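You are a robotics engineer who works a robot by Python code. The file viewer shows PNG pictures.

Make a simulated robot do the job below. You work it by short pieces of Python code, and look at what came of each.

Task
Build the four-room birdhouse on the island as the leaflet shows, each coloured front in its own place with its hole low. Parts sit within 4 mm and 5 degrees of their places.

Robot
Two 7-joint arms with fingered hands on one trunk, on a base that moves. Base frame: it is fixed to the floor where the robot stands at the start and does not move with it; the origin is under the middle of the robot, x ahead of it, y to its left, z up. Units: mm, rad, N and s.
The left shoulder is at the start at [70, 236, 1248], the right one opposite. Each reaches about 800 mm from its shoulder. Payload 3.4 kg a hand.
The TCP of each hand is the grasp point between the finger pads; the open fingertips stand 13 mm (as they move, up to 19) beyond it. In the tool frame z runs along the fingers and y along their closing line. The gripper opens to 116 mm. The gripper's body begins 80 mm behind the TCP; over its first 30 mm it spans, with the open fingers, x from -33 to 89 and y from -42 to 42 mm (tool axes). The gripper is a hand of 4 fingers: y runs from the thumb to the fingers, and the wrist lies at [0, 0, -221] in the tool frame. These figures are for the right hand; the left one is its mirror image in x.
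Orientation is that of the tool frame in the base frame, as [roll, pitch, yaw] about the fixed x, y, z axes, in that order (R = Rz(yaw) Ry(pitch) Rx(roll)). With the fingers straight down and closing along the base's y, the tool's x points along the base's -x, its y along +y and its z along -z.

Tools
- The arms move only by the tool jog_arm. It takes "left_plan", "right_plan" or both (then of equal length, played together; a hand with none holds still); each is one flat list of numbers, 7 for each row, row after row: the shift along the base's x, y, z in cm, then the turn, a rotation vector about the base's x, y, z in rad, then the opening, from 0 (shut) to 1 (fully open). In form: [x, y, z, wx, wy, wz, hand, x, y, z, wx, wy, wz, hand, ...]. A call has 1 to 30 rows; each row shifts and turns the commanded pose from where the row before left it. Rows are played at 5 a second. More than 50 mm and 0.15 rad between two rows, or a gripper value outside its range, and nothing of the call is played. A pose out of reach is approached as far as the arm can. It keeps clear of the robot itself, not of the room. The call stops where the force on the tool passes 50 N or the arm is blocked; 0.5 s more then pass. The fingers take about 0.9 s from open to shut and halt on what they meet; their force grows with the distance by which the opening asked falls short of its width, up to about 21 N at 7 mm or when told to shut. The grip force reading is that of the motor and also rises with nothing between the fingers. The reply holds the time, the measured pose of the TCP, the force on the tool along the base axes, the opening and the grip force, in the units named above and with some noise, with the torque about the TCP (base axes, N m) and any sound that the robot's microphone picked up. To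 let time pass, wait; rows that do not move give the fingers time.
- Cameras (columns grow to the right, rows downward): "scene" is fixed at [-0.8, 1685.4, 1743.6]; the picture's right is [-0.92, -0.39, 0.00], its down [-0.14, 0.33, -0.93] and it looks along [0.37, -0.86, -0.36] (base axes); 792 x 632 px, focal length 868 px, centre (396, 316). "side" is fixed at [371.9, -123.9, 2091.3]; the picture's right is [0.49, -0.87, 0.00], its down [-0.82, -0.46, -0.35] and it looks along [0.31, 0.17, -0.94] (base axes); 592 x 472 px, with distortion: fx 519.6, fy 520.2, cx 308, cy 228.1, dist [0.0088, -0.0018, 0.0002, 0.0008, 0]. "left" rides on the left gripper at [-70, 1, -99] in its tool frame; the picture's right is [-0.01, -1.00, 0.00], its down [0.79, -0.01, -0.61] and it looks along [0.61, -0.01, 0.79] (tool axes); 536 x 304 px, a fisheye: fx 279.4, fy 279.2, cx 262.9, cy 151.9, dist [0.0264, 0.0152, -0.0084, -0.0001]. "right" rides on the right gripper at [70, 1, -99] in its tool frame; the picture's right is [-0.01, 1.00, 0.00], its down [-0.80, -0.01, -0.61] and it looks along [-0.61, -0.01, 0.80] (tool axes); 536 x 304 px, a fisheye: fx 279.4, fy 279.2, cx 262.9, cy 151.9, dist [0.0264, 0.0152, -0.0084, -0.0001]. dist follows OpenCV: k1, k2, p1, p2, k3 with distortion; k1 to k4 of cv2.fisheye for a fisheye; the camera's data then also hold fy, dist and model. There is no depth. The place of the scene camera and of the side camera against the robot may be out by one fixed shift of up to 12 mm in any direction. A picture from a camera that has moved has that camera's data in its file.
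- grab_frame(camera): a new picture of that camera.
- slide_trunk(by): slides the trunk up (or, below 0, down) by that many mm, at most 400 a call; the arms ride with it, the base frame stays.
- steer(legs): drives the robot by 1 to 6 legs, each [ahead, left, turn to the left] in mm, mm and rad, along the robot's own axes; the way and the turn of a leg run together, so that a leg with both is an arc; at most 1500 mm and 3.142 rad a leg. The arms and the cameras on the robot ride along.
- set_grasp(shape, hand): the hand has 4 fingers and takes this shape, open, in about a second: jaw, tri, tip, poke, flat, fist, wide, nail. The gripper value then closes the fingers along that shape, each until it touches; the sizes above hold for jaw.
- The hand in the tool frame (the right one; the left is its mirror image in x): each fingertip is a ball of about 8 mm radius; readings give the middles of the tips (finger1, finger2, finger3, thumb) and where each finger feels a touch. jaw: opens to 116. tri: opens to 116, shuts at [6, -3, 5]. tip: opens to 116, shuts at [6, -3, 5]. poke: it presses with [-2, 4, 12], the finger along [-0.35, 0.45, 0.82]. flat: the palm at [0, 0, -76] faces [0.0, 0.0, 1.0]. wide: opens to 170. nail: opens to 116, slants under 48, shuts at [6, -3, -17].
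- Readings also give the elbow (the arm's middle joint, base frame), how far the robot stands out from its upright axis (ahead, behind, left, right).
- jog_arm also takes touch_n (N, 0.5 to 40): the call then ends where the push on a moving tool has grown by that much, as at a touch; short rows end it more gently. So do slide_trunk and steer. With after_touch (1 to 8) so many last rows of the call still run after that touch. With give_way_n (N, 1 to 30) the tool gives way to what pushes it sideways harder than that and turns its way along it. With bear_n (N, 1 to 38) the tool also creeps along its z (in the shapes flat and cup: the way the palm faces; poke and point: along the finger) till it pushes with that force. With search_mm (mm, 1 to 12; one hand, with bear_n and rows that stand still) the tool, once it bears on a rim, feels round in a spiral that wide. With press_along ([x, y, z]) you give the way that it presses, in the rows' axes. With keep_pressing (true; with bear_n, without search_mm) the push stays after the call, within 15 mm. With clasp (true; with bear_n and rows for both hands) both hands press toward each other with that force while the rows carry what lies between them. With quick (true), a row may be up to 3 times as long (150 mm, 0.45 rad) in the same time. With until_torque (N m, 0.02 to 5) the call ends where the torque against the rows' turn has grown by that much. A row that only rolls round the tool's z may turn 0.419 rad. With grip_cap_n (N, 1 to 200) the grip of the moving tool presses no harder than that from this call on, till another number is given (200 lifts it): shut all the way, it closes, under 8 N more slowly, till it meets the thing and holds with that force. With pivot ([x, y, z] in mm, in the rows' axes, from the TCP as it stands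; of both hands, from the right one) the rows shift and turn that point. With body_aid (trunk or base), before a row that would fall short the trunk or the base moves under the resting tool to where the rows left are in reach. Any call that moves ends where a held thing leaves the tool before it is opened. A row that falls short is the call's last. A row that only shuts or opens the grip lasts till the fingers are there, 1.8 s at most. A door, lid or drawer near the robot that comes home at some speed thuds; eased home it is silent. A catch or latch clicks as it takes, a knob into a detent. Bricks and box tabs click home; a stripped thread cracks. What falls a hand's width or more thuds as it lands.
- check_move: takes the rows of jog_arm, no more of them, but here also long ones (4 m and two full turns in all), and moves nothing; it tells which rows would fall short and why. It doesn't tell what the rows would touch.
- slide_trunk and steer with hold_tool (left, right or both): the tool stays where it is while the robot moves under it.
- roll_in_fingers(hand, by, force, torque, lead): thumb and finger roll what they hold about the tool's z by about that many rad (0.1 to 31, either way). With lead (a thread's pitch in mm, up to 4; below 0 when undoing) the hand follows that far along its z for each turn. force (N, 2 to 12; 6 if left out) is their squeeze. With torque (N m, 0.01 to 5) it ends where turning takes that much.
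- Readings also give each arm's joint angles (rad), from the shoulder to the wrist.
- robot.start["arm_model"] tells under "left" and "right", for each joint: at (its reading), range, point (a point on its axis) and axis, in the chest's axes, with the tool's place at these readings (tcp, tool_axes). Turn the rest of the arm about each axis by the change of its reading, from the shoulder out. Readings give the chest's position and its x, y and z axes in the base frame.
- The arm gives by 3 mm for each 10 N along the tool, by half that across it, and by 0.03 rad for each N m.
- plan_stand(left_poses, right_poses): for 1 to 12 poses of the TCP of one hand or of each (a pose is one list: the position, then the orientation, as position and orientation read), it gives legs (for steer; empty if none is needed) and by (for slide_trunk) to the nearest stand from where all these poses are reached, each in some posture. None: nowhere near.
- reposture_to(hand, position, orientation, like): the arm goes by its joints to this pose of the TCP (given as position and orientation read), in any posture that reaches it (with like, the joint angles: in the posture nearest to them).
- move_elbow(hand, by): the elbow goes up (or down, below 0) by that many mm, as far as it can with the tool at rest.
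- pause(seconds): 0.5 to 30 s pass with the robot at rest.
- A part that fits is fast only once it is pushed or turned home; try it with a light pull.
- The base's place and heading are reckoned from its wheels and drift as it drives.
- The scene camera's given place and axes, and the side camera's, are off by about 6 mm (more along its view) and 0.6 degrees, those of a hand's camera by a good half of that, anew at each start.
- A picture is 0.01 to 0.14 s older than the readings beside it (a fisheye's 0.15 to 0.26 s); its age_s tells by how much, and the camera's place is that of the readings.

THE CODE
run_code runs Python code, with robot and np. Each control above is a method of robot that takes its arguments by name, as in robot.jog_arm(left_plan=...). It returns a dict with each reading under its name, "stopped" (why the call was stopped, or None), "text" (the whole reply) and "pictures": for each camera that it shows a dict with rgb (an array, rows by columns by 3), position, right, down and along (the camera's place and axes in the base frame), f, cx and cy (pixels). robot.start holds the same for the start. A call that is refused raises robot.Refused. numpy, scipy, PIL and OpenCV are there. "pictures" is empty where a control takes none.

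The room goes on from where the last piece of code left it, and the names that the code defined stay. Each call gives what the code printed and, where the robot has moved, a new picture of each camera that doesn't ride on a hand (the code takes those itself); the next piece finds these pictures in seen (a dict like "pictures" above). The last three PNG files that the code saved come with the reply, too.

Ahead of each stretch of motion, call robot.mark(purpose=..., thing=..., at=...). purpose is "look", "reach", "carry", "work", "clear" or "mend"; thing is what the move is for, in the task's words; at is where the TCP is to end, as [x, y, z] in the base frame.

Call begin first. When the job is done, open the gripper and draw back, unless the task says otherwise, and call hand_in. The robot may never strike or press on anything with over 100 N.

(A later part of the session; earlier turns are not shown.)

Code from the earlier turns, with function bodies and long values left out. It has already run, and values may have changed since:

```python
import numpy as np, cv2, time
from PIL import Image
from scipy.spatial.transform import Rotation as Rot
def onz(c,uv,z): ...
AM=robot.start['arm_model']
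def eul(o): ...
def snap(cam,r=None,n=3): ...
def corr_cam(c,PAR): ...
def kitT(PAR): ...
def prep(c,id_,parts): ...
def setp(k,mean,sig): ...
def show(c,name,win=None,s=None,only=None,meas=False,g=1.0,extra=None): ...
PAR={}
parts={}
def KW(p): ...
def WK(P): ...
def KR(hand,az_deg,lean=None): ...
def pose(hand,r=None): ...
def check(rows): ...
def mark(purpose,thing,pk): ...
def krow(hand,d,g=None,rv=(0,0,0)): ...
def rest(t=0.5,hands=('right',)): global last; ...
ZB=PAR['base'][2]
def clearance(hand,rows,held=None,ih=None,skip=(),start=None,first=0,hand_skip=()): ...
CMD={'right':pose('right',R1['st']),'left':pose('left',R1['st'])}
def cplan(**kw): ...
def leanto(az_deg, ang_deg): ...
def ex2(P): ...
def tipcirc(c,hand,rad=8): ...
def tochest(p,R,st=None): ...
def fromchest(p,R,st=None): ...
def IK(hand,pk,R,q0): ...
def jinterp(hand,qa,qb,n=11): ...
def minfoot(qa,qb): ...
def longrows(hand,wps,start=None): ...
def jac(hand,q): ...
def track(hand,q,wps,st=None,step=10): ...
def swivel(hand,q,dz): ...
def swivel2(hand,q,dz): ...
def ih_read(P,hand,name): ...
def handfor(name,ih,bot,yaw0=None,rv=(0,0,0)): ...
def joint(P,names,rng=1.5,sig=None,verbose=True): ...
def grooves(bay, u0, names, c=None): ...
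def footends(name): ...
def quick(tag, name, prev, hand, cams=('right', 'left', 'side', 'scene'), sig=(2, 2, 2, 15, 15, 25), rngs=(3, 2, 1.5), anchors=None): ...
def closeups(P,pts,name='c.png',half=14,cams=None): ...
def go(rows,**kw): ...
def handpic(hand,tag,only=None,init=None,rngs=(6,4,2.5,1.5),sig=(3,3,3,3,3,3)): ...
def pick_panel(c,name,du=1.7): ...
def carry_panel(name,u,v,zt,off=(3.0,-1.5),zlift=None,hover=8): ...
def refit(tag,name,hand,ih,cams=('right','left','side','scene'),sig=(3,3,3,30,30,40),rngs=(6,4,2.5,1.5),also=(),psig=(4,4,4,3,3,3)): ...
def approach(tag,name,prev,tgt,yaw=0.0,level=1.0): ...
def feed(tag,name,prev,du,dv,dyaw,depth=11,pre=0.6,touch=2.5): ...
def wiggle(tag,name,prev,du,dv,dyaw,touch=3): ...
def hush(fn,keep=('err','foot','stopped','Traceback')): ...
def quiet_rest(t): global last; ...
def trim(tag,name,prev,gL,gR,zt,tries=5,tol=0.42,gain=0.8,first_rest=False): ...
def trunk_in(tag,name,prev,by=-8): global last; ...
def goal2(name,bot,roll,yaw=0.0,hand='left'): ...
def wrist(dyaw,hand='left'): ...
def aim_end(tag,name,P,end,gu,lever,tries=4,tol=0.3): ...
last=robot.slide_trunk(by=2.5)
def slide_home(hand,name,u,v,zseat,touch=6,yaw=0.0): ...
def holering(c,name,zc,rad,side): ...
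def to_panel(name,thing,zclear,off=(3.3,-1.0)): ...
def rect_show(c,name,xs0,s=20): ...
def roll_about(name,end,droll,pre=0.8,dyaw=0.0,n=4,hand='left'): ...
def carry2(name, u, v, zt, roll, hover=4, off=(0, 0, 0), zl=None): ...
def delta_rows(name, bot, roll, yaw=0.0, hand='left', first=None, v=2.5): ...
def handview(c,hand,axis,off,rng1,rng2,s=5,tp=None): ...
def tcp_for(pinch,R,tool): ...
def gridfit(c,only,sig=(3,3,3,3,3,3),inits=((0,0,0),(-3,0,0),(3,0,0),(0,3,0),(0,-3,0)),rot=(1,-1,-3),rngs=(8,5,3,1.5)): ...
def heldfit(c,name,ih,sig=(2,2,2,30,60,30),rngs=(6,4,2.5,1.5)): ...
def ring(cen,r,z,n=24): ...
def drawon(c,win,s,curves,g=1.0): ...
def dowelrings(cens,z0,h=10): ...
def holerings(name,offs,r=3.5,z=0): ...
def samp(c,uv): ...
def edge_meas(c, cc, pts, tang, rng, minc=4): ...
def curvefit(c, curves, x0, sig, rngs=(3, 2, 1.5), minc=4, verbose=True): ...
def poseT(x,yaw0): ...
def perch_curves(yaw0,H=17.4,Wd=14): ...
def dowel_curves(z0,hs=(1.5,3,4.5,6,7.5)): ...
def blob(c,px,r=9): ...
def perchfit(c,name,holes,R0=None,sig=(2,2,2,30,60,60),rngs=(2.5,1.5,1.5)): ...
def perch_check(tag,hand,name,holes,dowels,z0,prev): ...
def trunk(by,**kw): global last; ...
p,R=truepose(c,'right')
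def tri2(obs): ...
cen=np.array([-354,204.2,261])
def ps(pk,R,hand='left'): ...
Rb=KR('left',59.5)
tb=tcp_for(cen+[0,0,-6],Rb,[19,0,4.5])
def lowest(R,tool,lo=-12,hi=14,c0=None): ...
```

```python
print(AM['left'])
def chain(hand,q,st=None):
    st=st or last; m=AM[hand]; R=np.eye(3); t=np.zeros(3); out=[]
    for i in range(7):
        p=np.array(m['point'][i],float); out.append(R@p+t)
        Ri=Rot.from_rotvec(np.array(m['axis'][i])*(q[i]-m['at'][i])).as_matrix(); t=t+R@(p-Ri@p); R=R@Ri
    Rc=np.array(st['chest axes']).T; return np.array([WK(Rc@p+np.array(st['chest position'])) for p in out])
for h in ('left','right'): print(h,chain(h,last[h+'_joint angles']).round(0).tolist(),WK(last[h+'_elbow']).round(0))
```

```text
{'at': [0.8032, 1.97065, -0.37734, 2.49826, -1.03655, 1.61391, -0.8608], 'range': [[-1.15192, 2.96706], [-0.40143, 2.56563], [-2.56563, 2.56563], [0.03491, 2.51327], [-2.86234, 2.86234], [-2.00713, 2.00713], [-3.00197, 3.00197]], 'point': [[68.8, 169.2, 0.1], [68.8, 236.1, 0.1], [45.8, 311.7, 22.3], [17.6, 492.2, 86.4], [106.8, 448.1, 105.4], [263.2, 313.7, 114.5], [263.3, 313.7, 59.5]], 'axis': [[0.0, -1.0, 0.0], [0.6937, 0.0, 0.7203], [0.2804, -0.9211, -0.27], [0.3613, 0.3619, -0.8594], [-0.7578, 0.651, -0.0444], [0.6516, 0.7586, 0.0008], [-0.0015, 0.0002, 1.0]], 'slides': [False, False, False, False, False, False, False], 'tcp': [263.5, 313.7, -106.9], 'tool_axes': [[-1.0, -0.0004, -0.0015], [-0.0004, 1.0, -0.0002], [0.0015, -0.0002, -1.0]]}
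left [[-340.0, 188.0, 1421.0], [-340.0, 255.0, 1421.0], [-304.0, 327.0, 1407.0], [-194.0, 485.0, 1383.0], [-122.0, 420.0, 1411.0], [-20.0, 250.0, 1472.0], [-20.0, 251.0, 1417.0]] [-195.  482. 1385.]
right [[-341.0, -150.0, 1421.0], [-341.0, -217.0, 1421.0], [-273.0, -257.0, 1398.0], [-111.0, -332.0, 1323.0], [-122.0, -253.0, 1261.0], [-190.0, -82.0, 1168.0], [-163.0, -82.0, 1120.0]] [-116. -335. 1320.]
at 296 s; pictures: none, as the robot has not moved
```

```python
def sim(hand,wps,q=None,label=''):
    q=np.array(last[hand+'_joint angles']) if q is None else q
    for w in wps:
        q,e=track(hand,q,[w]); ch=chain(hand,q); print(label,np.round(w[0]).tolist(),'q',q.round(2).tolist(),'err',e,'elbow',ch[3].round(0).tolist(),'wrist',ch[5].round(0).tolist())
    return q
DT=400
for az in (59.5,-120.5):
    Rb=KR('left',az,leanto(az,27)); tb=tcp_for(cen+[0,0,-3.5+DT],Rb,[19,0,4.5])
    mid=75+(az-75)*0.5
    w1=[([-90,400,1150],KR('left',75+(az-75)*0.2)),([-200,440,960],KR('left',mid)),([-300,330,780],KR('left',75+(az-75)*0.8,leanto(az,20))),(tb+[0,0,60],Rb),(tb,Rb)]
    q=sim('left',w1,label='az%d'%az)
    R4=KR('left',0,leanto(0,30)); t4=tcp_for([-95,81.5,ZB+15],R4,[19,0,4.5])
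    w2=[(tb+[0,0,70],Rb),([-230,190,900],KR('left',az*0.5,leanto(az*0.5,28))),(t4+[-60,20,45],R4),(t4,R4)]
    q=sim('left',w2,q)
pr=WK(CMD['right'][0]); Rr=CMD['right'][1]
print()
q=sim('right',[(pr+[-20,0,35],Rr),([-160,-250,1000],Rr),([-230,-420,1000],Rr)])
print()
q=sim('right',[(pr+[-20,0,35],Rr),([-120,-300,1100],KR('right',0,leanto(0,20))),([-60,-480,1300],KR('right',0,leanto(0,40))),([0,-520,1450],KR('right',0,leanto(0,60)))])
```

```text
az59 [-90, 400, 1150] q [0.92, 1.77, -1.16, 2.28, -1.63, 1.32, 0.23] err 0.0 elbow [-356.0, 528.0, 1448.0] wrist [-90.0, 400.0, 1371.0]
az59 [-200, 440, 960] q [0.61, 1.73, -1.64, 2.12, -2.15, 0.66, 0.28] err 0.0 elbow [-350.0, 529.0, 1432.0] wrist [-200.0, 440.0, 1181.0]
az59 [-300, 330, 780] q [-0.64, 1.24, -0.58, 2.01, -2.83, 0.82, 0.59] err 113.9 elbow [-382.0, 508.0, 1323.0] wrist [-260.0, 360.0, 1086.0]
az59 [-346.0, 217.0, 730.0] q [-0.18, 0.58, -1.09, 1.38, -2.83, 0.99, 0.49] err 74.7 elbow [-369.0, 383.0, 1179.0] wrist [-273.0, 214.0, 945.0]
az59 [-346.0, 217.0, 670.0] q [0.13, -0.02, -2.42, 0.57, -2.85, 0.97, 1.65] err 0.1 elbow [-327.0, 229.0, 1147.0] wrist [-397.0, 130.0, 868.0]
 [-346.0, 217.0, 740.0] q [0.4, 0.17, -2.46, 1.25, -2.86, 1.3, 1.76] err 0.1 elbow [-255.0, 282.0, 1161.0] wrist [-397.0, 130.0, 937.0]
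 [-230, 190, 900] q [0.99, 0.29, -2.57, 2.06, -2.86, 1.59, 1.39] err 0.6 elbow [-131.0, 317.0, 1254.0] wrist [-319.0, 137.0, 1096.0]
 [-141.0, 102.0, 1020.0] q [1.46, 0.21, -2.42, 2.36, -2.69, 1.51, 0.92] err 0.0 elbow [-73.0, 293.0, 1368.0] wrist [-251.0, 101.0, 1212.0]
 [-81.0, 82.0, 975.0] q [1.43, 0.19, -2.41, 2.09, -2.67, 1.29, 0.82] err 0.0 elbow [-74.0, 286.0, 1360.0] wrist [-191.0, 81.0, 1167.0]
az-120 [-90, 400, 1150] q [0.92, 1.77, -1.16, 2.28, -1.63, 1.32, -0.4] err 0.0 elbow [-356.0, 528.0, 1448.0] wrist [-90.0, 400.0, 1371.0]
az-120 [-200, 440, 960] q [0.57, 1.73, -1.61, 2.12, -2.15, 0.65, -1.29] err 0.0 elbow [-348.0, 529.0, 1432.0] wrist [-200.0, 440.0, 1181.0]
az-120 [-300, 330, 780] q [0.46, 1.08, -1.95, 1.5, -1.72, 0.24, -2.61] err 0.0 elbow [-282.0, 483.0, 1279.0] wrist [-262.0, 395.0, 988.0]
az-120 [-362.0, 191.0, 730.0] q [0.33, 0.69, -2.0, 1.3, -2.14, 0.15, -2.73] err 0.0 elbow [-278.0, 408.0, 1201.0] wrist [-311.0, 278.0, 927.0]
az-120 [-362.0, 191.0, 670.0] q [0.4, 0.29, -2.55, 0.79, -2.21, -0.22, -2.14] err 0.1 elbow [-259.0, 316.0, 1165.0] wrist [-311.0, 278.0, 867.0]
 [-362.0, 191.0, 740.0] q [0.38, 0.71, -2.06, 1.36, -2.35, 0.15, -2.48] err 0.0 elbow [-269.0, 413.0, 1207.0] wrist [-311.0, 278.0, 937.0]
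 [-230, 190, 900] q [-0.69, 1.0, -0.59, 2.13, -2.84, 0.52, -1.7] err 0.0 elbow [-423.0, 477.0, 1281.0] wrist [-282.0, 280.0, 1096.0]
 [-141.0, 102.0, 1020.0] q [-1.11, -0.17, -0.17, 2.42, -2.86, 0.73, -1.96] err 30.8 elbow [-568.0, 203.0, 1275.0] wrist [-280.0, 201.0, 1174.0]
 [-81.0, 82.0, 975.0] q [-0.76, -0.17, -0.14, 2.15, -2.86, 0.8, -1.89] err 30.1 elbow [-506.0, 204.0, 1207.0] wrist [-212.0, 189.0, 1127.0]

 [-97.0, -82.0, 1010.0] q [1.29, 0.54, -2.25, 2.3, -2.84, 1.44, 0.57] err 0.0 elbow [-111.0, -339.0, 1335.0] wrist [-208.0, -83.0, 1202.0]
 [-160, -250, 1000] q [1.53, 1.48, -2.55, 2.47, -2.86, 0.92, -0.08] err 18.9 elbow [-303.0, -488.0, 1396.0] wrist [-212.0, -260.0, 1215.0]
 [-230, -420, 1000] q [1.32, 2.31, -2.46, 2.23, -2.85, 0.17, -0.83] err 29.3 elbow [-513.0, -431.0, 1443.0] wrist [-341.0, -421.0, 1192.0]

 [-97.0, -82.0, 1010.0] q [1.29, 0.54, -2.25, 2.3, -2.84, 1.44, 0.57] err 0.0 elbow [-111.0, -339.0, 1335.0] wrist [-208.0, -83.0, 1202.0]
 [-120, -300, 1100] q [1.87, 1.95, -2.36, 2.5, -2.2, 1.11, -0.89] err 27.3 elbow [-415.0, -479.0, 1378.0] wrist [-165.0, -322.0, 1301.0]
 [-60, -480, 1300] q [2.03, 2.28, -1.63, 2.25, -1.6, 1.28, -1.6] err 2.2 elbow [-481.0, -444.0, 1351.0] wrist [-202.0, -480.0, 1470.0]
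 [0, -520, 1450] q [2.18, 2.04, -1.48, 1.98, -1.51, 1.21, -1.63] err 0.0 elbow [-424.0, -474.0, 1368.0] wrist [-192.0, -520.0, 1561.0]
at 296 s; pictures: none, as the robot has not moved
```

```python
def ok(hand,wps): return check(longrows(hand,wps)).split('\n')[0][:170]
az=59.5
Rb=KR('left',az,leanto(az,27)); tb=tcp_for(cen+[0,0,-3.5+DT],Rb,[19,0,4.5])
R4=KR('left',0,leanto(0,30)); t4=tcp_for([-95,81.5,ZB+15],R4,[19,0,4.5])
w2=[(tb+[0,0,70],Rb),([-230,190,880],KR('left',30,leanto(30,28))),(t4+[-50,20,30],R4),(t4,R4)]
cands={'A':[([-100,240,1140],KR('left',70)),([-190,230,1020],KR('left',65,leanto(az,10))),([-250,220,850],KR('left',az,leanto(az,20))),(tb+[0,0,60],Rb),(tb,Rb)],
       'B':[([-100,200,1150],KR('left',70,leanto(az,8))),([-185,170,1010],KR('left',65,leanto(az,18))),([-250,190,850],Rb),(tb+[0,0,60],Rb),(tb,Rb)]}
for k,w1 in cands.items():
    q=sim('left',w1,label=k); q=sim('left',w2,q); print(ok('left',w1)); print(ok('left',w1+w2))
print()
wr=[(pr+[-20,0,35],Rr),([-100,-150,1110],KR('right',0,leanto(0,8))),([-30,-380,1200],KR('right',0,leanto(0,15))),([60,-480,1400],KR('right',0,leanto(0,40))),([80,-480,1500],KR('right',0,leanto(0,55)))]
q=sim('right',wr); print(ok('right',wr))
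wr=[(pr+[-20,0,35],Rr),([-130,-160,990],KR('right',0,leanto(0,20))),([-200,-330,960],KR('right',0,leanto(0,10))),([-260,-430,900],KR('right',0,leanto(0,10)))]
q=sim('right',wr); print(ok('right',wr))
```

```text
A [-100, 240, 1140] q [0.94, 1.27, -1.17, 2.46, -1.85, 1.58, 0.81] err 0.0 elbow [-246.0, 507.0, 1366.0] wrist [-100.0, 240.0, 1361.0]
A [-190, 230, 1020] q [1.25, 1.02, -2.18, 2.51, -2.49, 1.41, 1.27] err 7.2 elbow [-191.0, 476.0, 1354.0] wrist [-206.0, 195.0, 1236.0]
A [-250, 220, 850] q [0.78, 0.55, -2.31, 1.92, -2.84, 1.39, 1.52] err 0.0 elbow [-182.0, 380.0, 1234.0] wrist [-288.0, 155.0, 1058.0]
A [-346.0, 217.0, 730.0] q [0.37, 0.15, -2.46, 1.18, -2.86, 1.27, 1.75] err 0.0 elbow [-262.0, 277.0, 1158.0] wrist [-397.0, 130.0, 927.0]
A [-346.0, 217.0, 670.0] q [0.13, -0.03, -2.45, 0.57, -2.83, 0.97, 1.66] err 0.0 elbow [-326.0, 228.0, 1147.0] wrist [-397.0, 130.0, 867.0]
 [-346.0, 217.0, 740.0] q [0.4, 0.17, -2.46, 1.25, -2.86, 1.3, 1.76] err 0.1 elbow [-255.0, 282.0, 1161.0] wrist [-397.0, 130.0, 937.0]
 [-230, 190, 880] q [0.95, 0.27, -2.57, 1.98, -2.86, 1.55, 1.39] err 1.1 elbow [-136.0, 312.0, 1245.0] wrist [-318.0, 135.0, 1076.0]
 [-131.0, 102.0, 1005.0] q [1.45, 0.21, -2.45, 2.3, -2.71, 1.45, 0.92] err 0.0 elbow [-73.0, 292.0, 1365.0] wrist [-241.0, 101.0, 1197.0]
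 [-81.0, 82.0, 975.0] q [1.43, 0.18, -2.42, 2.09, -2.67, 1.29, 0.82] err 0.0 elbow [-73.0, 284.0, 1362.0] wrist [-191.0, 81.0, 1167.0]
left hand would fall short: row 2 (row 2: joint 4 at its end (1 is at the shoulder); short by 113.0 mm and 0.157 rad; another posture of the arm reaches the last pose; wi
left hand would fall short: row 2 (row 2: joint 4 at its end (1 is at the shoulder); short by 113.0 mm and 0.157 rad; another posture of the arm reaches the last pose; wi
B [-100, 200, 1150] q [1.02, 0.99, -1.26, 2.48, -1.97, 1.81, 1.06] err 0.0 elbow [-187.0, 468.0, 1338.0] wrist [-116.0, 173.0, 1369.0]
B [-185, 170, 1010] q [0.76, 0.72, -1.76, 2.36, -2.64, 1.83, 1.27] err 0.0 elbow [-190.0, 413.0, 1253.0] wrist [-220.0, 111.0, 1221.0]
B [-250, 190, 850] q [0.63, 0.43, -2.18, 1.8, -2.86, 1.6, 1.48] err 0.0 elbow [-200.0, 346.0, 1202.0] wrist [-301.0, 103.0, 1047.0]
B [-346.0, 217.0, 730.0] q [0.37, 0.15, -2.46, 1.18, -2.86, 1.27, 1.75] err 0.0 elbow [-262.0, 277.0, 1158.0] wrist [-397.0, 130.0, 927.0]
B [-346.0, 217.0, 670.0] q [0.13, -0.03, -2.45, 0.57, -2.83, 0.97, 1.66] err 0.0 elbow [-326.0, 228.0, 1147.0] wrist [-397.0, 130.0, 867.0]
 [-346.0, 217.0, 740.0] q [0.4, 0.17, -2.46, 1.25, -2.86, 1.3, 1.76] err 0.1 elbow [-255.0, 282.0, 1161.0] wrist [-397.0, 130.0, 937.0]
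 [-230, 190, 880] q [0.95, 0.27, -2.57, 1.98, -2.86, 1.55, 1.39] err 1.1 elbow [-136.0, 312.0, 1245.0] wrist [-318.0, 135.0, 1076.0]
 [-131.0, 102.0, 1005.0] q [1.45, 0.21, -2.45, 2.3, -2.71, 1.45, 0.92] err 0.0 elbow [-73.0, 292.0, 1365.0] wrist [-241.0, 101.0, 1197.0]
 [-81.0, 82.0, 975.0] q [1.43, 0.18, -2.42, 2.09, -2.67, 1.29, 0.82] err 0.0 elbow [-73.0, 284.0, 1362.0] wrist [-191.0, 81.0, 1167.0]
every row is in reach
every row is in reach

 [-97.0, -82.0, 1010.0] q [1.29, 0.54, -2.25, 2.3, -2.84, 1.44, 0.57] err 0.0 elbow [-111.0, -339.0, 1335.0] wrist [-208.0, -83.0, 1202.0]
 [-100, -150, 1110] q [1.72, 1.0, -2.12, 2.5, -2.01, 1.25, -0.0] err 0.0 elbow [-172.0, -434.0, 1432.0] wrist [-131.0, -150.0, 1329.0]
 [-30, -380, 1200] q [2.04, 1.81, -2.01, 2.25, -1.76, 1.41, -1.1] err 1.6 elbow [-371.0, -489.0, 1393.0] wrist [-87.0, -380.0, 1414.0]
 [60, -480, 1400] q [2.28, 1.7, -1.74, 1.83, -1.61, 1.41, -1.43] err 0.0 elbow [-344.0, -492.0, 1413.0] wrist [-82.0, -480.0, 1570.0]
 [80, -480, 1500] q [2.37, 1.63, -1.66, 1.77, -1.61, 1.33, -1.43] err 0.0 elbow [-332.0, -492.0, 1428.0] wrist [-101.0, -480.0, 1627.0]
every row is in reach
 [-97.0, -82.0, 1010.0] q [1.29, 0.54, -2.25, 2.3, -2.84, 1.44, 0.57] err 0.0 elbow [-111.0, -339.0, 1335.0] wrist [-208.0, -83.0, 1202.0]
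 [-130, -160, 990] q [1.39, 0.84, -2.43, 2.39, -2.84, 1.19, 0.44] err 0.0 elbow [-153.0, -409.0, 1365.0] wrist [-206.0, -160.0, 1198.0]
 [-200, -330, 960] q [-0.54, 1.7, -0.67, 2.31, -2.84, 0.66, -0.14] err 5.1 elbow [-313.0, -491.0, 1426.0] wrist [-238.0, -330.0, 1178.0]
 [-260, -430, 900] q [1.19, 1.72, -2.52, 1.95, -2.86, 0.3, -0.39] err 1.9 elbow [-374.0, -490.0, 1409.0] wrist [-295.0, -432.0, 1120.0]
right hand would fall short: row 3, 4 (row 3: joint 3, 5 at its end (1 is at the shoulder); short by 152.0 mm and 0.122 rad; another posture of the arm reaches the last p
at 296 s; pictures: scene, side
```

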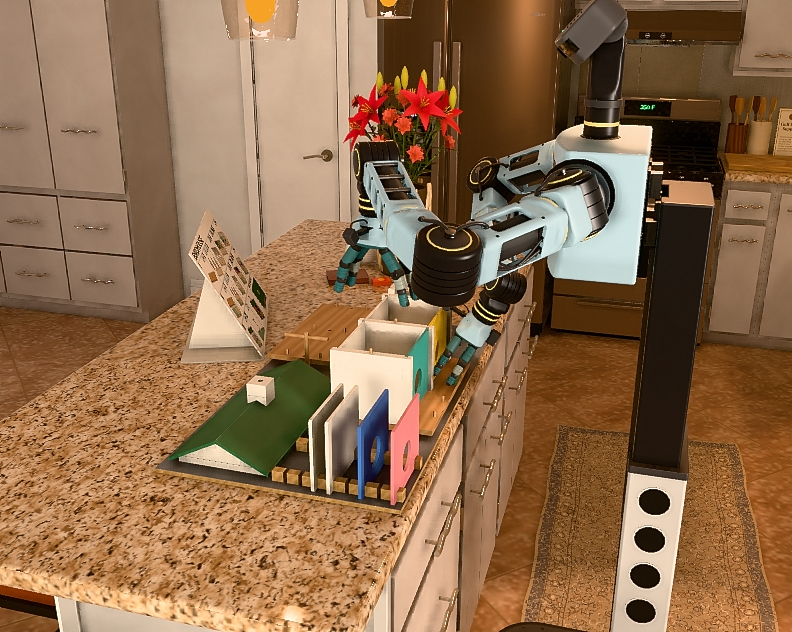

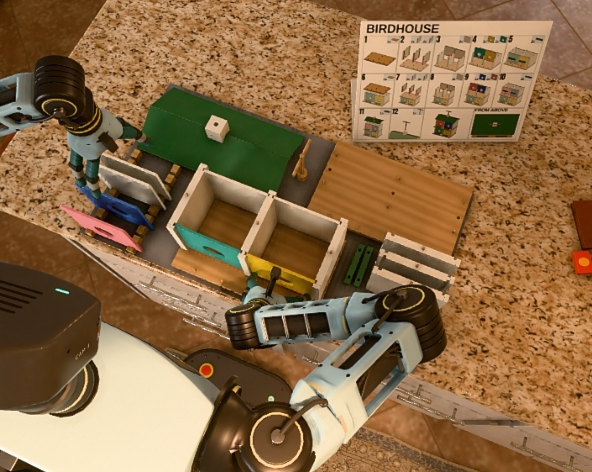

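```python
wr=[(pr+[-20,0,35],Rr),([-105,-135,1125],KR('right',0,leanto(0,8))),([-20,-380,1215],KR('right',0,leanto(0,15))),([60,-500,1440],KR('right',0,leanto(0,42)))]
w1=cands['B'][:-1]
rows=cplan(v=42,blend=[20,60,70],right=[(KW(p),R) for p,R in wr],left=[(KW(p),R,1.0) for p,R in w1])
print(len(rows['left']),clearance('left',rows['left']),clearance('right',rows['right'])); print(check(rows).split('\n')[0])
```

```text
19 [('hand-w5', 4.1, 6), ('hand-p6', 16.7, 5)] [('hand-w4', 2.9, 0), ('hand-c2', 3.1, 0), ('hand-p4', 4.0, 0), ('hand-w3', 5.1, 0), ('hand-base', 12.4, 0), ('hand-p6', 17.3, 0)]
right hand would fall short: row 6 (row 6: joint 4 at its end (1 is at the shoulder); short by 30.0 mm and 0.017 rad; another posture of the arm reaches the last pose; with body_aid the robot looks for a place from which the rows are in reach)
at 296 s; pictures: scene, side
```

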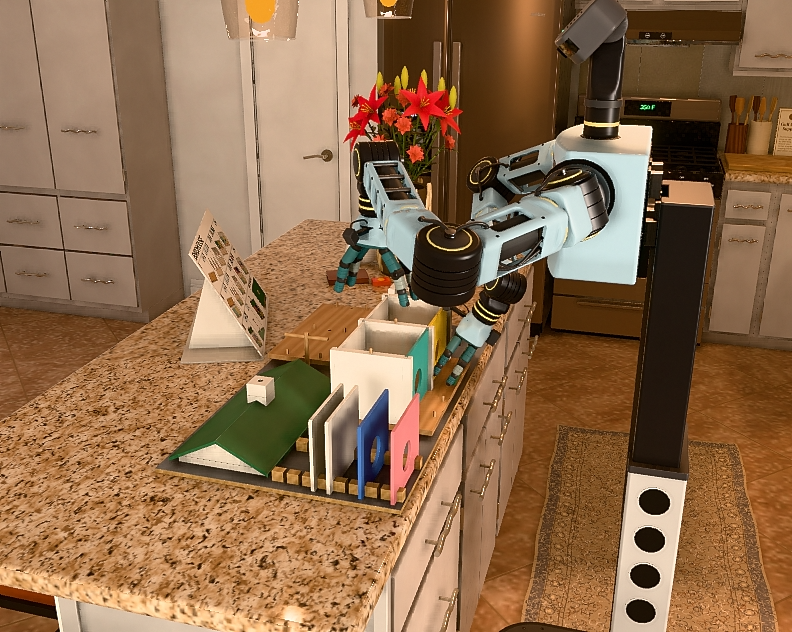

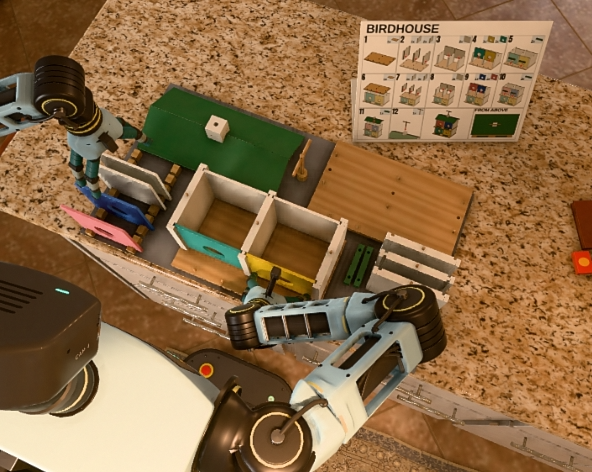

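```python
wr=[(pr+[-20,0,35],Rr),([-104,-85,1125],KR('right',0,leanto(0,6))),([-35,-200,1160],KR('right',0,leanto(0,5))),([20,-400,1260],KR('right',0,leanto(0,18))),([60,-500,1440],KR('right',0,leanto(0,42)))]
w1=[([-105,185,1160],KR('left',70,leanto(az,8))),([-192,150,1020],KR('left',65,leanto(az,18))),([-255,185,850],Rb),(tb+[0,0,60],Rb)]
rows=cplan(v=40,blend=[20,25,60,70],right=[(KW(p),R) for p,R in wr],left=[(KW(p),R,1.0) for p,R in w1])
print(len(rows['left']),clearance('left',rows['left']),clearance('right',rows['right'],first=1)); t_=check(rows).split('\n')[0]; print(t_)
print(ok('left',w1+[(tb,Rb)]+w2))
```

```text
20 [('hand-w5', 9.8, 6), ('hand-p6', 19.0, 6)] [('hand-w4', 9.0, 1), ('hand-w3', 10.4, 1), ('hand-p4', 14.2, 1), ('hand-c2', 21.4, 1), ('hand-p6', 23.6, 1)]
every row is in reach
left hand would fall short: row 7 (row 7: joint 3, 5 at its end (1 is at the shoulder); short by 10.0 mm and 0.035 rad; another posture of the arm reaches the last pose;
at 296 s; pictures: scene, side
```

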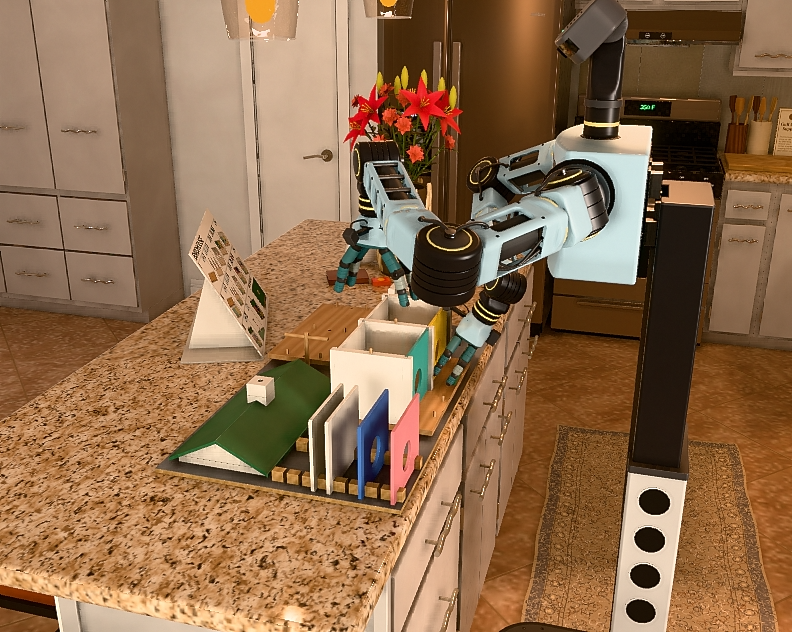

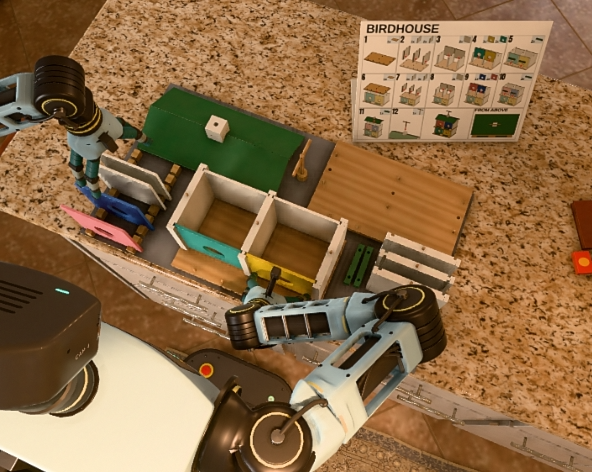

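```python
mark('mend','dropped green perch',tb-[0,0,DT])
r=go(rows); rest(hands=('left','right'))
for h in ('left','right'): print(h,chain(h,last[h+'_joint angles']).round(0).tolist())
c=snap('left'); prep(c,'le74',parts); show(c,'a.png',only=[])
```

```text
t 301.0 stopped None
right kit [  57.65 -499.22 1440.4 ] az 0.32 z-axis [0.6721, 0.0001, -0.7405] F [0.1 0.1 0.5] T [-0.03 -0.03  0.  ] w 107.7 gf 0.1 q [2.03, 1.648, -1.407, 1.731, -1.569, 1.456, -1.492]
left kit [-346.85  214.52  731.7 ] az 59.42 z-axis [0.2336, 0.3942, -0.8888] F [-0.4 -0.5  0.2] T [-0.   -0.02 -0.01] w 115.7 gf 0.1 q [0.363, 0.159, -2.438, 1.185, -2.88, 1.281, 1.737]
  | left_fingertips: [[-19.7, 66.4, 4.1], [18.9, 66.1, 5.5], [19.0, -66.5, 3.7], [-18.1, -65.4, 4.6]]
  | right_fingertips: [[18.2, 62.6, 4.2], [-18.8, 62.6, 3.6], [-19.4, -62.6, 4.9], [17.7, -61.8, 5.1]]
  | left joints allow a turn about the tool's z of: [4.712, -1.222]
  | right joints allow a turn about the tool's z of: [4.363, -1.396]
t 301.5 stopped None
left kit [-346.76  214.4   731.8 ] az 59.42 z-axis [0.2336, 0.3942, -0.8888] F [ 0.2 -0.2  0. ] T [ 0.02 -0.01  0.  ] w 115.7 gf 0.0 q [0.363, 0.159, -2.438, 1.185, -2.88, 1.281, 1.737]
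right kit [  57.66 -499.12 1440.3 ] az 0.20 z-axis [0.6721, 0.0008, -0.7405] F [-0.1  0.1 -0. ] T [-0.01 -0.02  0.02] w 107.7 gf 0.1 q [2.03, 1.648, -1.407, 1.731, -1.569, 1.456, -1.492]
  | left_fingertips: [[-19.7, 66.4, 4.1], [18.9, 66.1, 5.5], [19.0, -66.5, 3.7], [-18.1, -65.4, 4.6]]
  | right_fingertips: [[18.2, 62.6, 4.2], [-18.8, 62.6, 3.6], [-19.4, -62.6, 4.9], [17.7, -61.8, 5.1]]
left [[-342.0, 185.0, 1419.0], [-342.0, 252.0, 1419.0], [-313.0, 265.0, 1343.0], [-266.0, 277.0, 1156.0], [-297.0, 237.0, 1069.0], [-399.0, 128.0, 927.0], [-386.0, 149.0, 878.0]]
right [[-343.0, -153.0, 1418.0], [-343.0, -220.0, 1418.0], [-349.0, -302.0, 1415.0], [-340.0, -495.0, 1425.0], [-259.0, -516.0, 1483.0], [-92.0, -499.0, 1603.0], [-55.0, -499.0, 1562.0]]
at 301 s; pictures: scene, side, a.png
```

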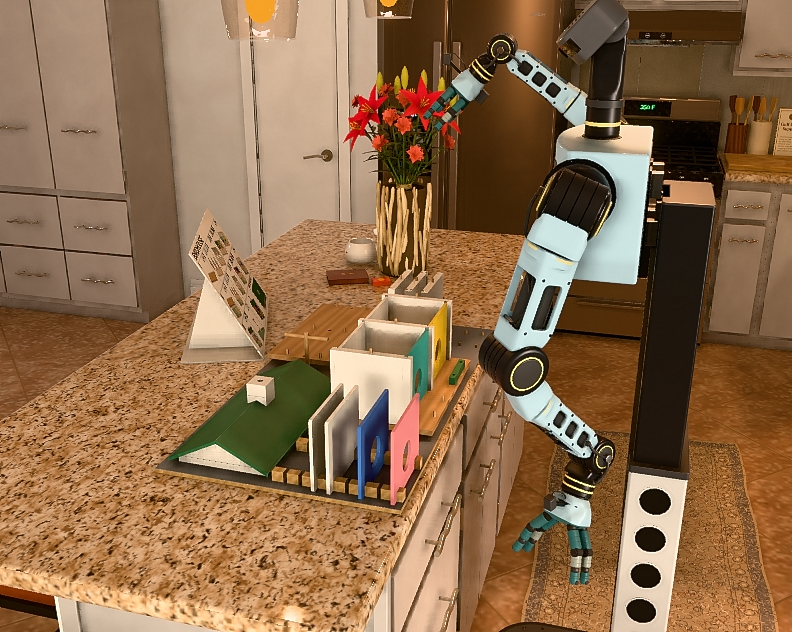

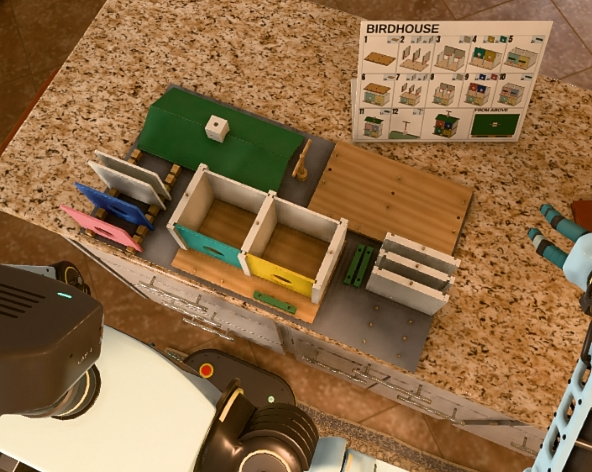

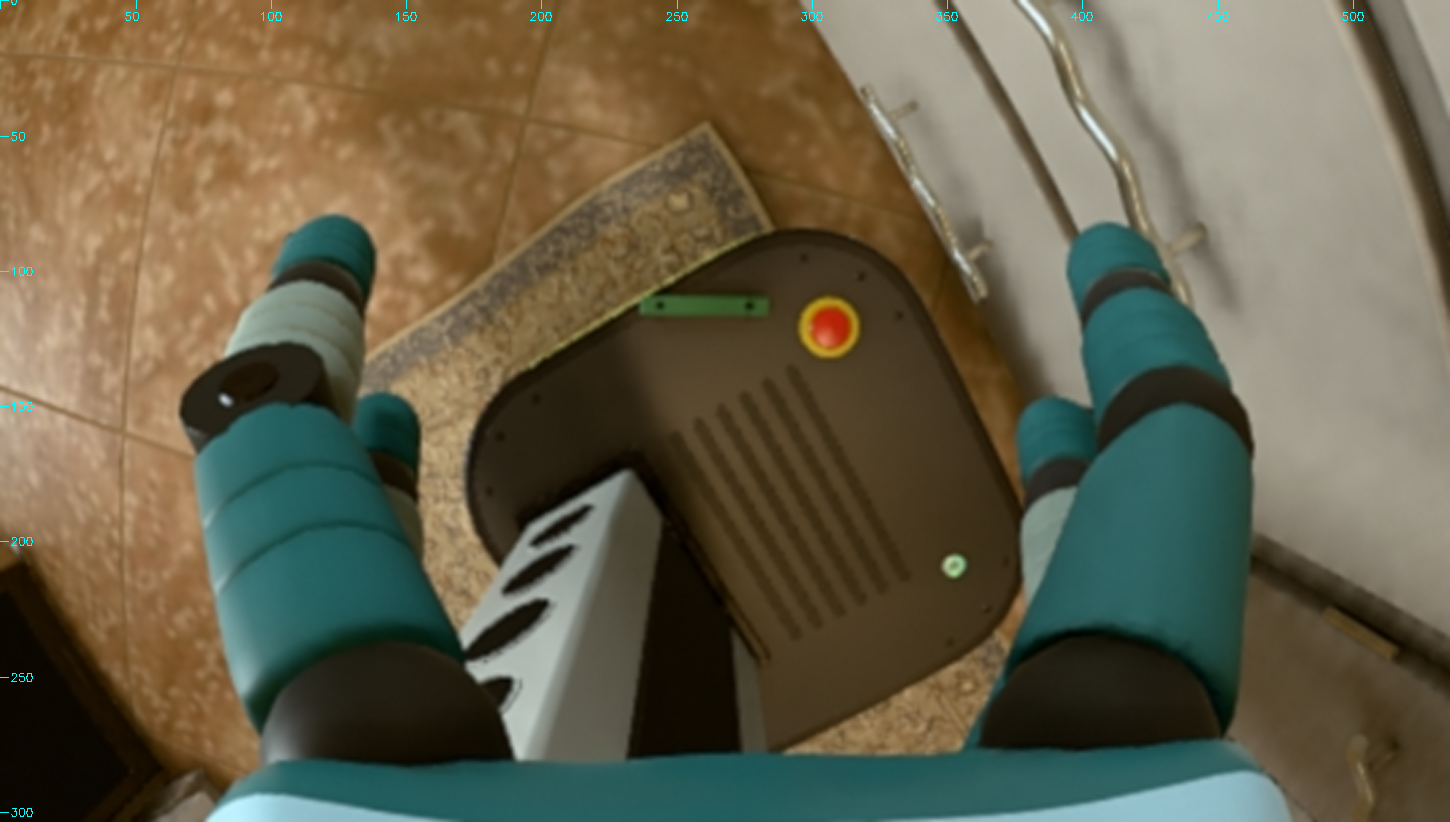

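```python
cL74=c
trunk(-400); rest(hands=('left','right'))
c=snap('left'); prep(c,'le75',parts); show(c,'a.png',only=[])
```

```text
trunk None [230.3, 105.6, 1020.4] 
t 307.4 stopped None
left kit [-347.    214.13  332.2 ] az 59.42 z-axis [0.2336, 0.3942, -0.8888] F [ 0.   0.6 -0.6] T [ 0.    0.02 -0.03] w 115.7 gf 0.1 q [0.375, 0.147, -2.461, 1.189, -2.861, 1.279, 1.751]
right kit [  58.05 -499.27 1039.4 ] az 0.32 z-axis [0.6721, 0.0021, -0.7405] F [-0.2 -0.   0.2] T [0.02 0.01 0.02] w 107.7 gf 0.1 q [2.014, 1.646, -1.393, 1.728, -1.567, 1.454, -1.494]
  | left_fingertips: [[-19.7, 66.4, 4.1], [18.9, 66.1, 5.5], [19.0, -66.5, 3.7], [-18.1, -65.4, 4.6]]
  | right_fingertips: [[18.2, 62.6, 4.2], [-18.8, 62.6, 3.6], [-19.4, -62.6, 4.9], [17.7, -61.8, 5.1]]
at 308 s; pictures: scene, side, a.png
```

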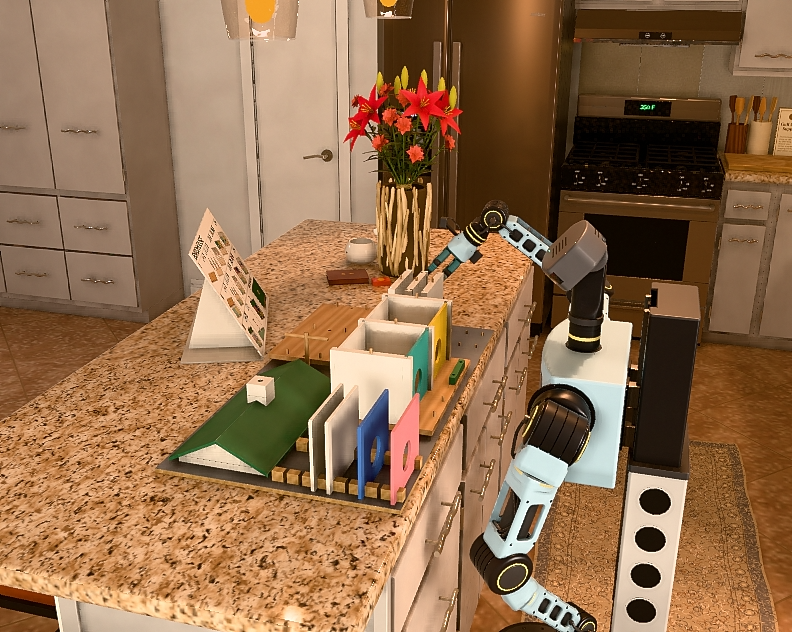

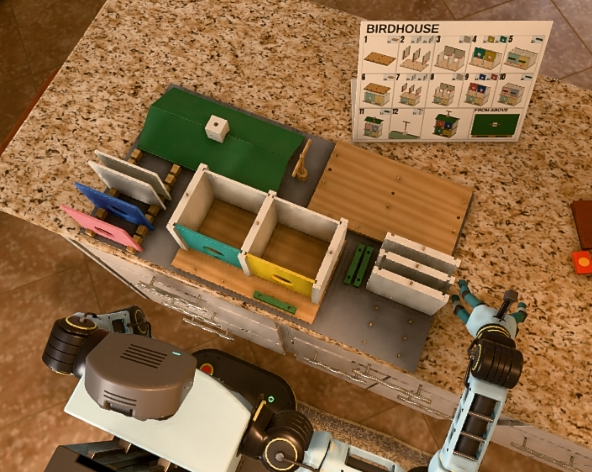

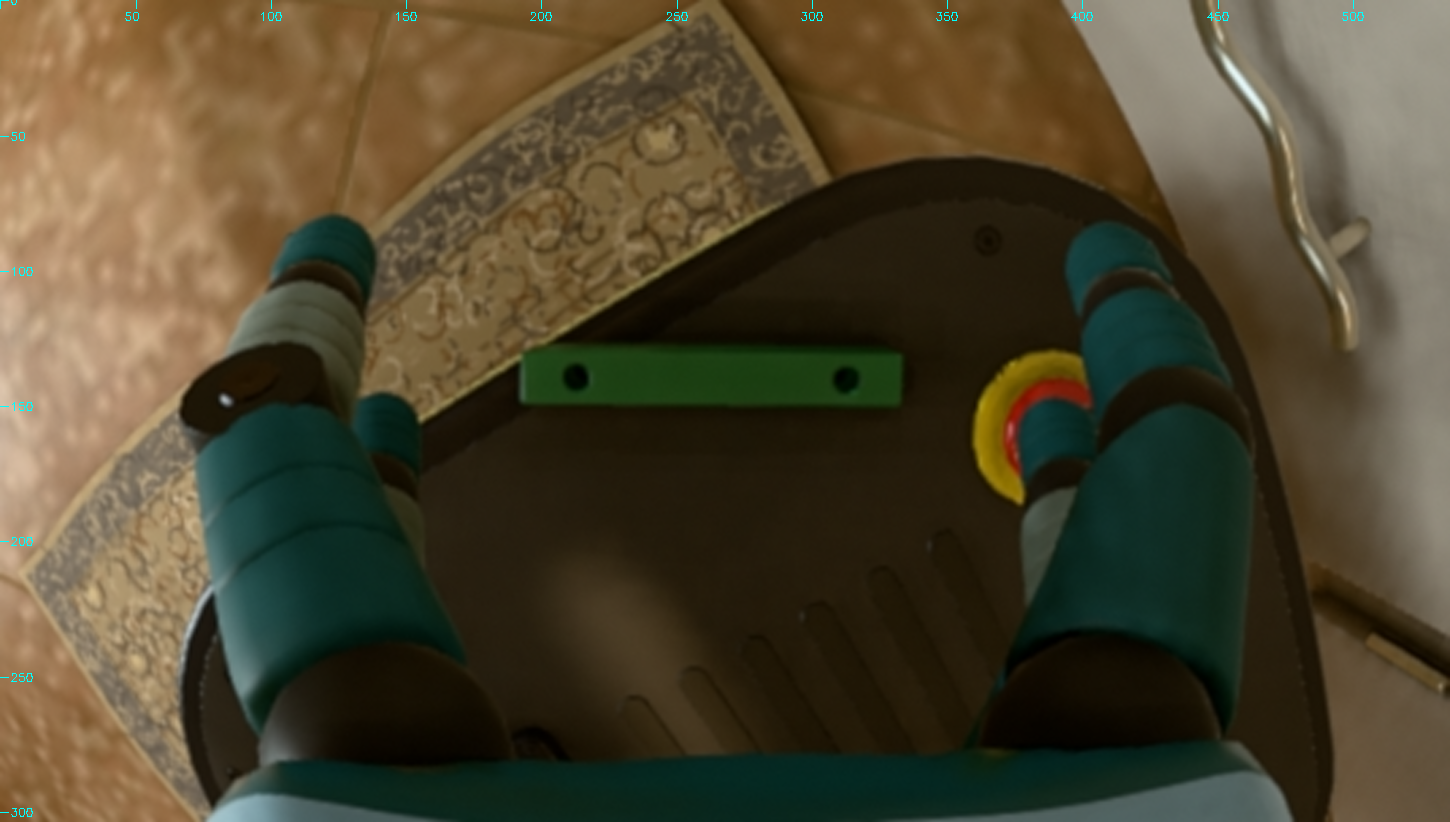

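```python
setp('pic_le75',[0]*6,(1,1,1,1,1,1)); setp('pic_le74',[0]*6,(1,1,1,1,1,1))
parts['c1']=dict(parts['c1'],yaw0=np.radians(-30.5))
hs=[blob(c,h,7) for h in[(212.5,139.5),(312.5,140)]]; print(hs)
cc=corr_cam(c,PAR)
for z in (250,255,260,265):
    a_,b_=[WK(onz(cc,h,z)).ravel() for h in hs]; print(z,a_.round(1),b_.round(1),np.linalg.norm(a_-b_).round(2))
x=curvefit(c,perch_curves(parts['c1']['yaw0']),[*((a_+b_)/2)[:2],258,0,0,0],(5,5,8,50,3,3),rngs=(3,2,1.5))
setp('c1e',x,(1,1,1,1,1,1)); parts['c1']=dict(parts['c1'],pose='c1e'); c['parts']['c1']=parts['c1']
print('button',tri2([(c,(388,158)),(cL74,(306.3,121))]), [WK(onz(cc,(360,158),z)).round(0) for z in(245,255,265)])
Image.fromarray(drawon(c,(180,115,420,195),6,holerings('c1',[(35,0),(-35,0)]),0.7)).save('a.png')
Rb=KR('left',59.5+np.degrees(x[3]/1e3),leanto(59.5,27))
for dz in (-6,-5,-4,-3,-2,-1,0,2,4):
    tb=tcp_for(x[:3]+[0,0,dz],Rb,[19,0,4.5]); print(dz,round(x[2]+dz,1),ok('left',[(tb,Rb)]))
```

```text
[array([212.4  , 138.923]), array([312.015, 139.8  ])]
250 [-386.3  223.8  250. ] [-323.2  186.1  250. ] 73.49
255 [-385.2  224.   255. ] [-323.7  187.2  255. ] 71.67
260 [-384.1  224.2  260. ] [-324.2  188.3  260. ] 69.85
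265 [-383.   224.4  265. ] [-324.6  189.5  265. ] 68.04
fit [-354.18  206.08  259.58   -7.38   -0.32    0.54] sd [0.08 0.07 0.42 1.45 2.72 2.97] n 64 rms px 0.32
button (array([-273.965,  138.481,  242.376]), [array([-0.3,  0.6]), array([ 0.1, -0.2])]) [array([[-296.,  153.,  245.]]), array([[-298.,  156.,  255.]]), array([[-300.,  160.,  265.]])]
-6 253.6 every row is in reach
-5 254.6 every row is in reach
-4 255.6 every row is in reach
-3 256.6 every row is in reach
-2 257.6 every row is in reach
-1 258.6 every row is in reach
0 259.6 every row is in reach
2 261.6 every row is in reach
4 263.6 every row is in reach
at 308 s; pictures: scene, side, a.png
```

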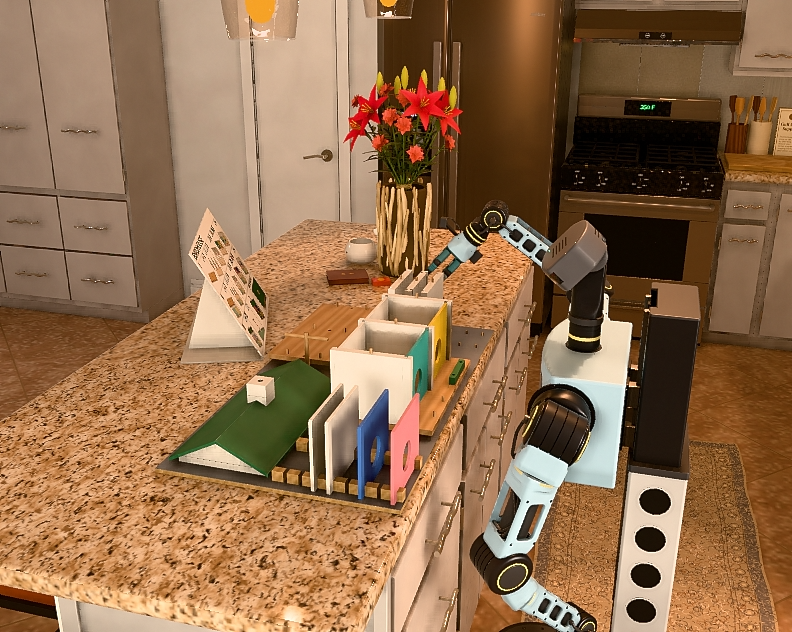

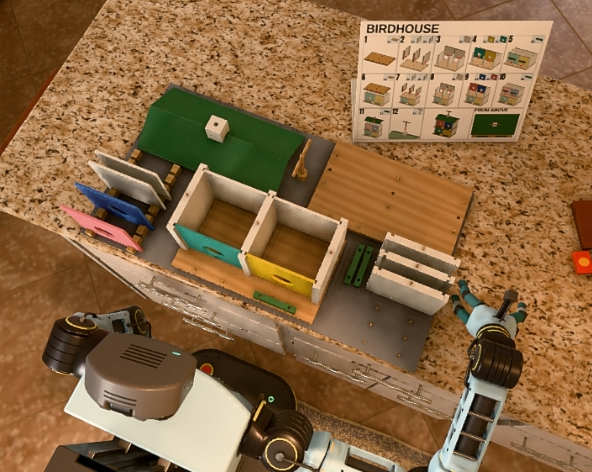

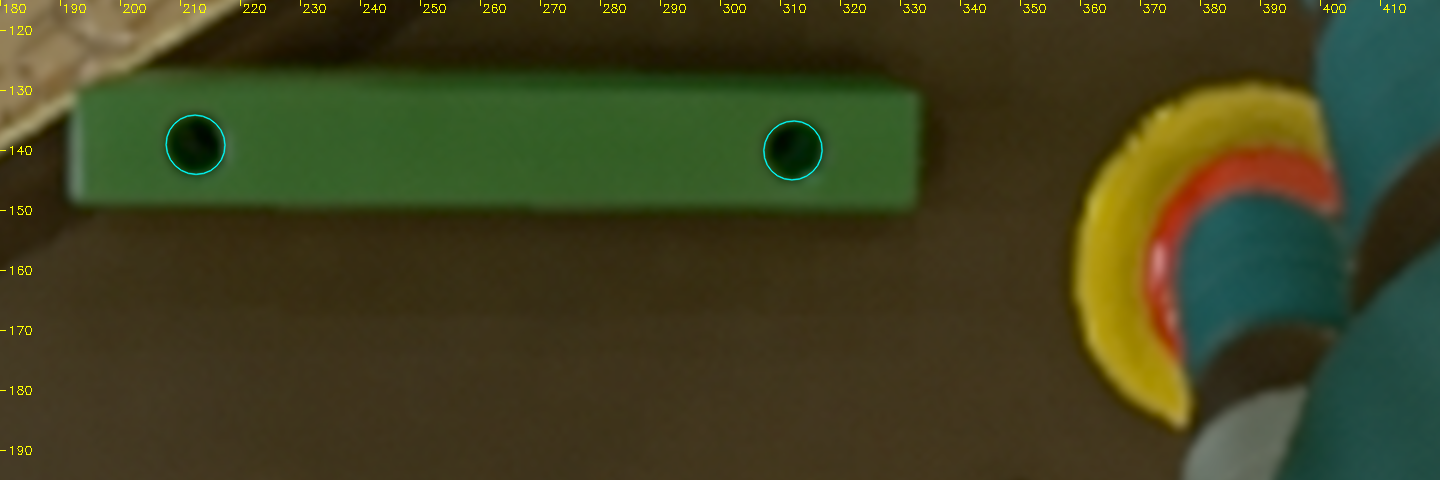

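```python
tb=tcp_for(x[:3]+[0,0,-5.5],Rb,[19,0,4.5]); d=tb-WK(pose('left')[0]); rv=kitT(PAR)[0].T@Rot.from_matrix(Rb@pose('left')[1].T).as_rotvec(); print(d,rv)
rows=np.array([krow('left',[d[0]/3,d[1]/3,(d[2]+22)/3],113/116,rv=rv/3)]*3)
r=go({'left':rows},quiet=True); print(r['stopped'])
r=go({'left':np.array([krow('left',[0,0,-22/6])]*6)},touch_n=2.5,quiet=True); print(r['stopped']); rest(hands=('left',))
print([l for l in r['text'].split('\n') if 'short' in l or 'clear' in l])
c=snap('left'); prep(c,'le76',parts); setp('pic_le76',[0]*6,(1,1,1,1,1,1))
x2=curvefit(c,perch_curves(parts['c1']['yaw0']),x,(3,3,4,30,3,3),rngs=(5,3,2,1.5))
p,R=pose('left'); print('perch top in tool',R.T@(KW(x2[:3])-p),'pinch point',WK(p+R@[19,0,4.5]))
show(c,'a.png',only=['c1'])
```

```text
[  0.493   4.701 -65.483] [-0.002  0.006 -0.005]
None
Traceback (most recent call last):
  File "code167", line 5, in <module>
    r=go({'left':np.array([krow('left',[0,0,-22/6])]*6)},touch_n=2.5,quiet=True); print(r['stopped']); rest(hands=('left',))
  File "code68", line 3, in go
    t=check(rows); assert 'every row is in reach' in t,t
                          ^^^^^^^^^^^^^^^^^^^^^^^^^^^^
AssertionError: left hand would fall short: row 6 (row 6: the arm would meet the robot's body; short by 4.0 mm and 0.0 rad; no clear posture reaches the last pose from here; it does with the base -71.0 mm ahead and -71.0 to the left and the trunk moved by -150.0; it does with the tool turned by [-0.471, 0.209, 0.0] rad about the base axes; with body_aid the robot looks for a place from which the rows are in reach)
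left fingertips at the last pose, as now bent (base frame): [[221.0, 359.0, 270.0], [209.0, 327.0, 253.0], [326.0, 275.0, 253.0], [339.0, 305.0, 270.0]]
at 309 s; pictures: scene, side
```

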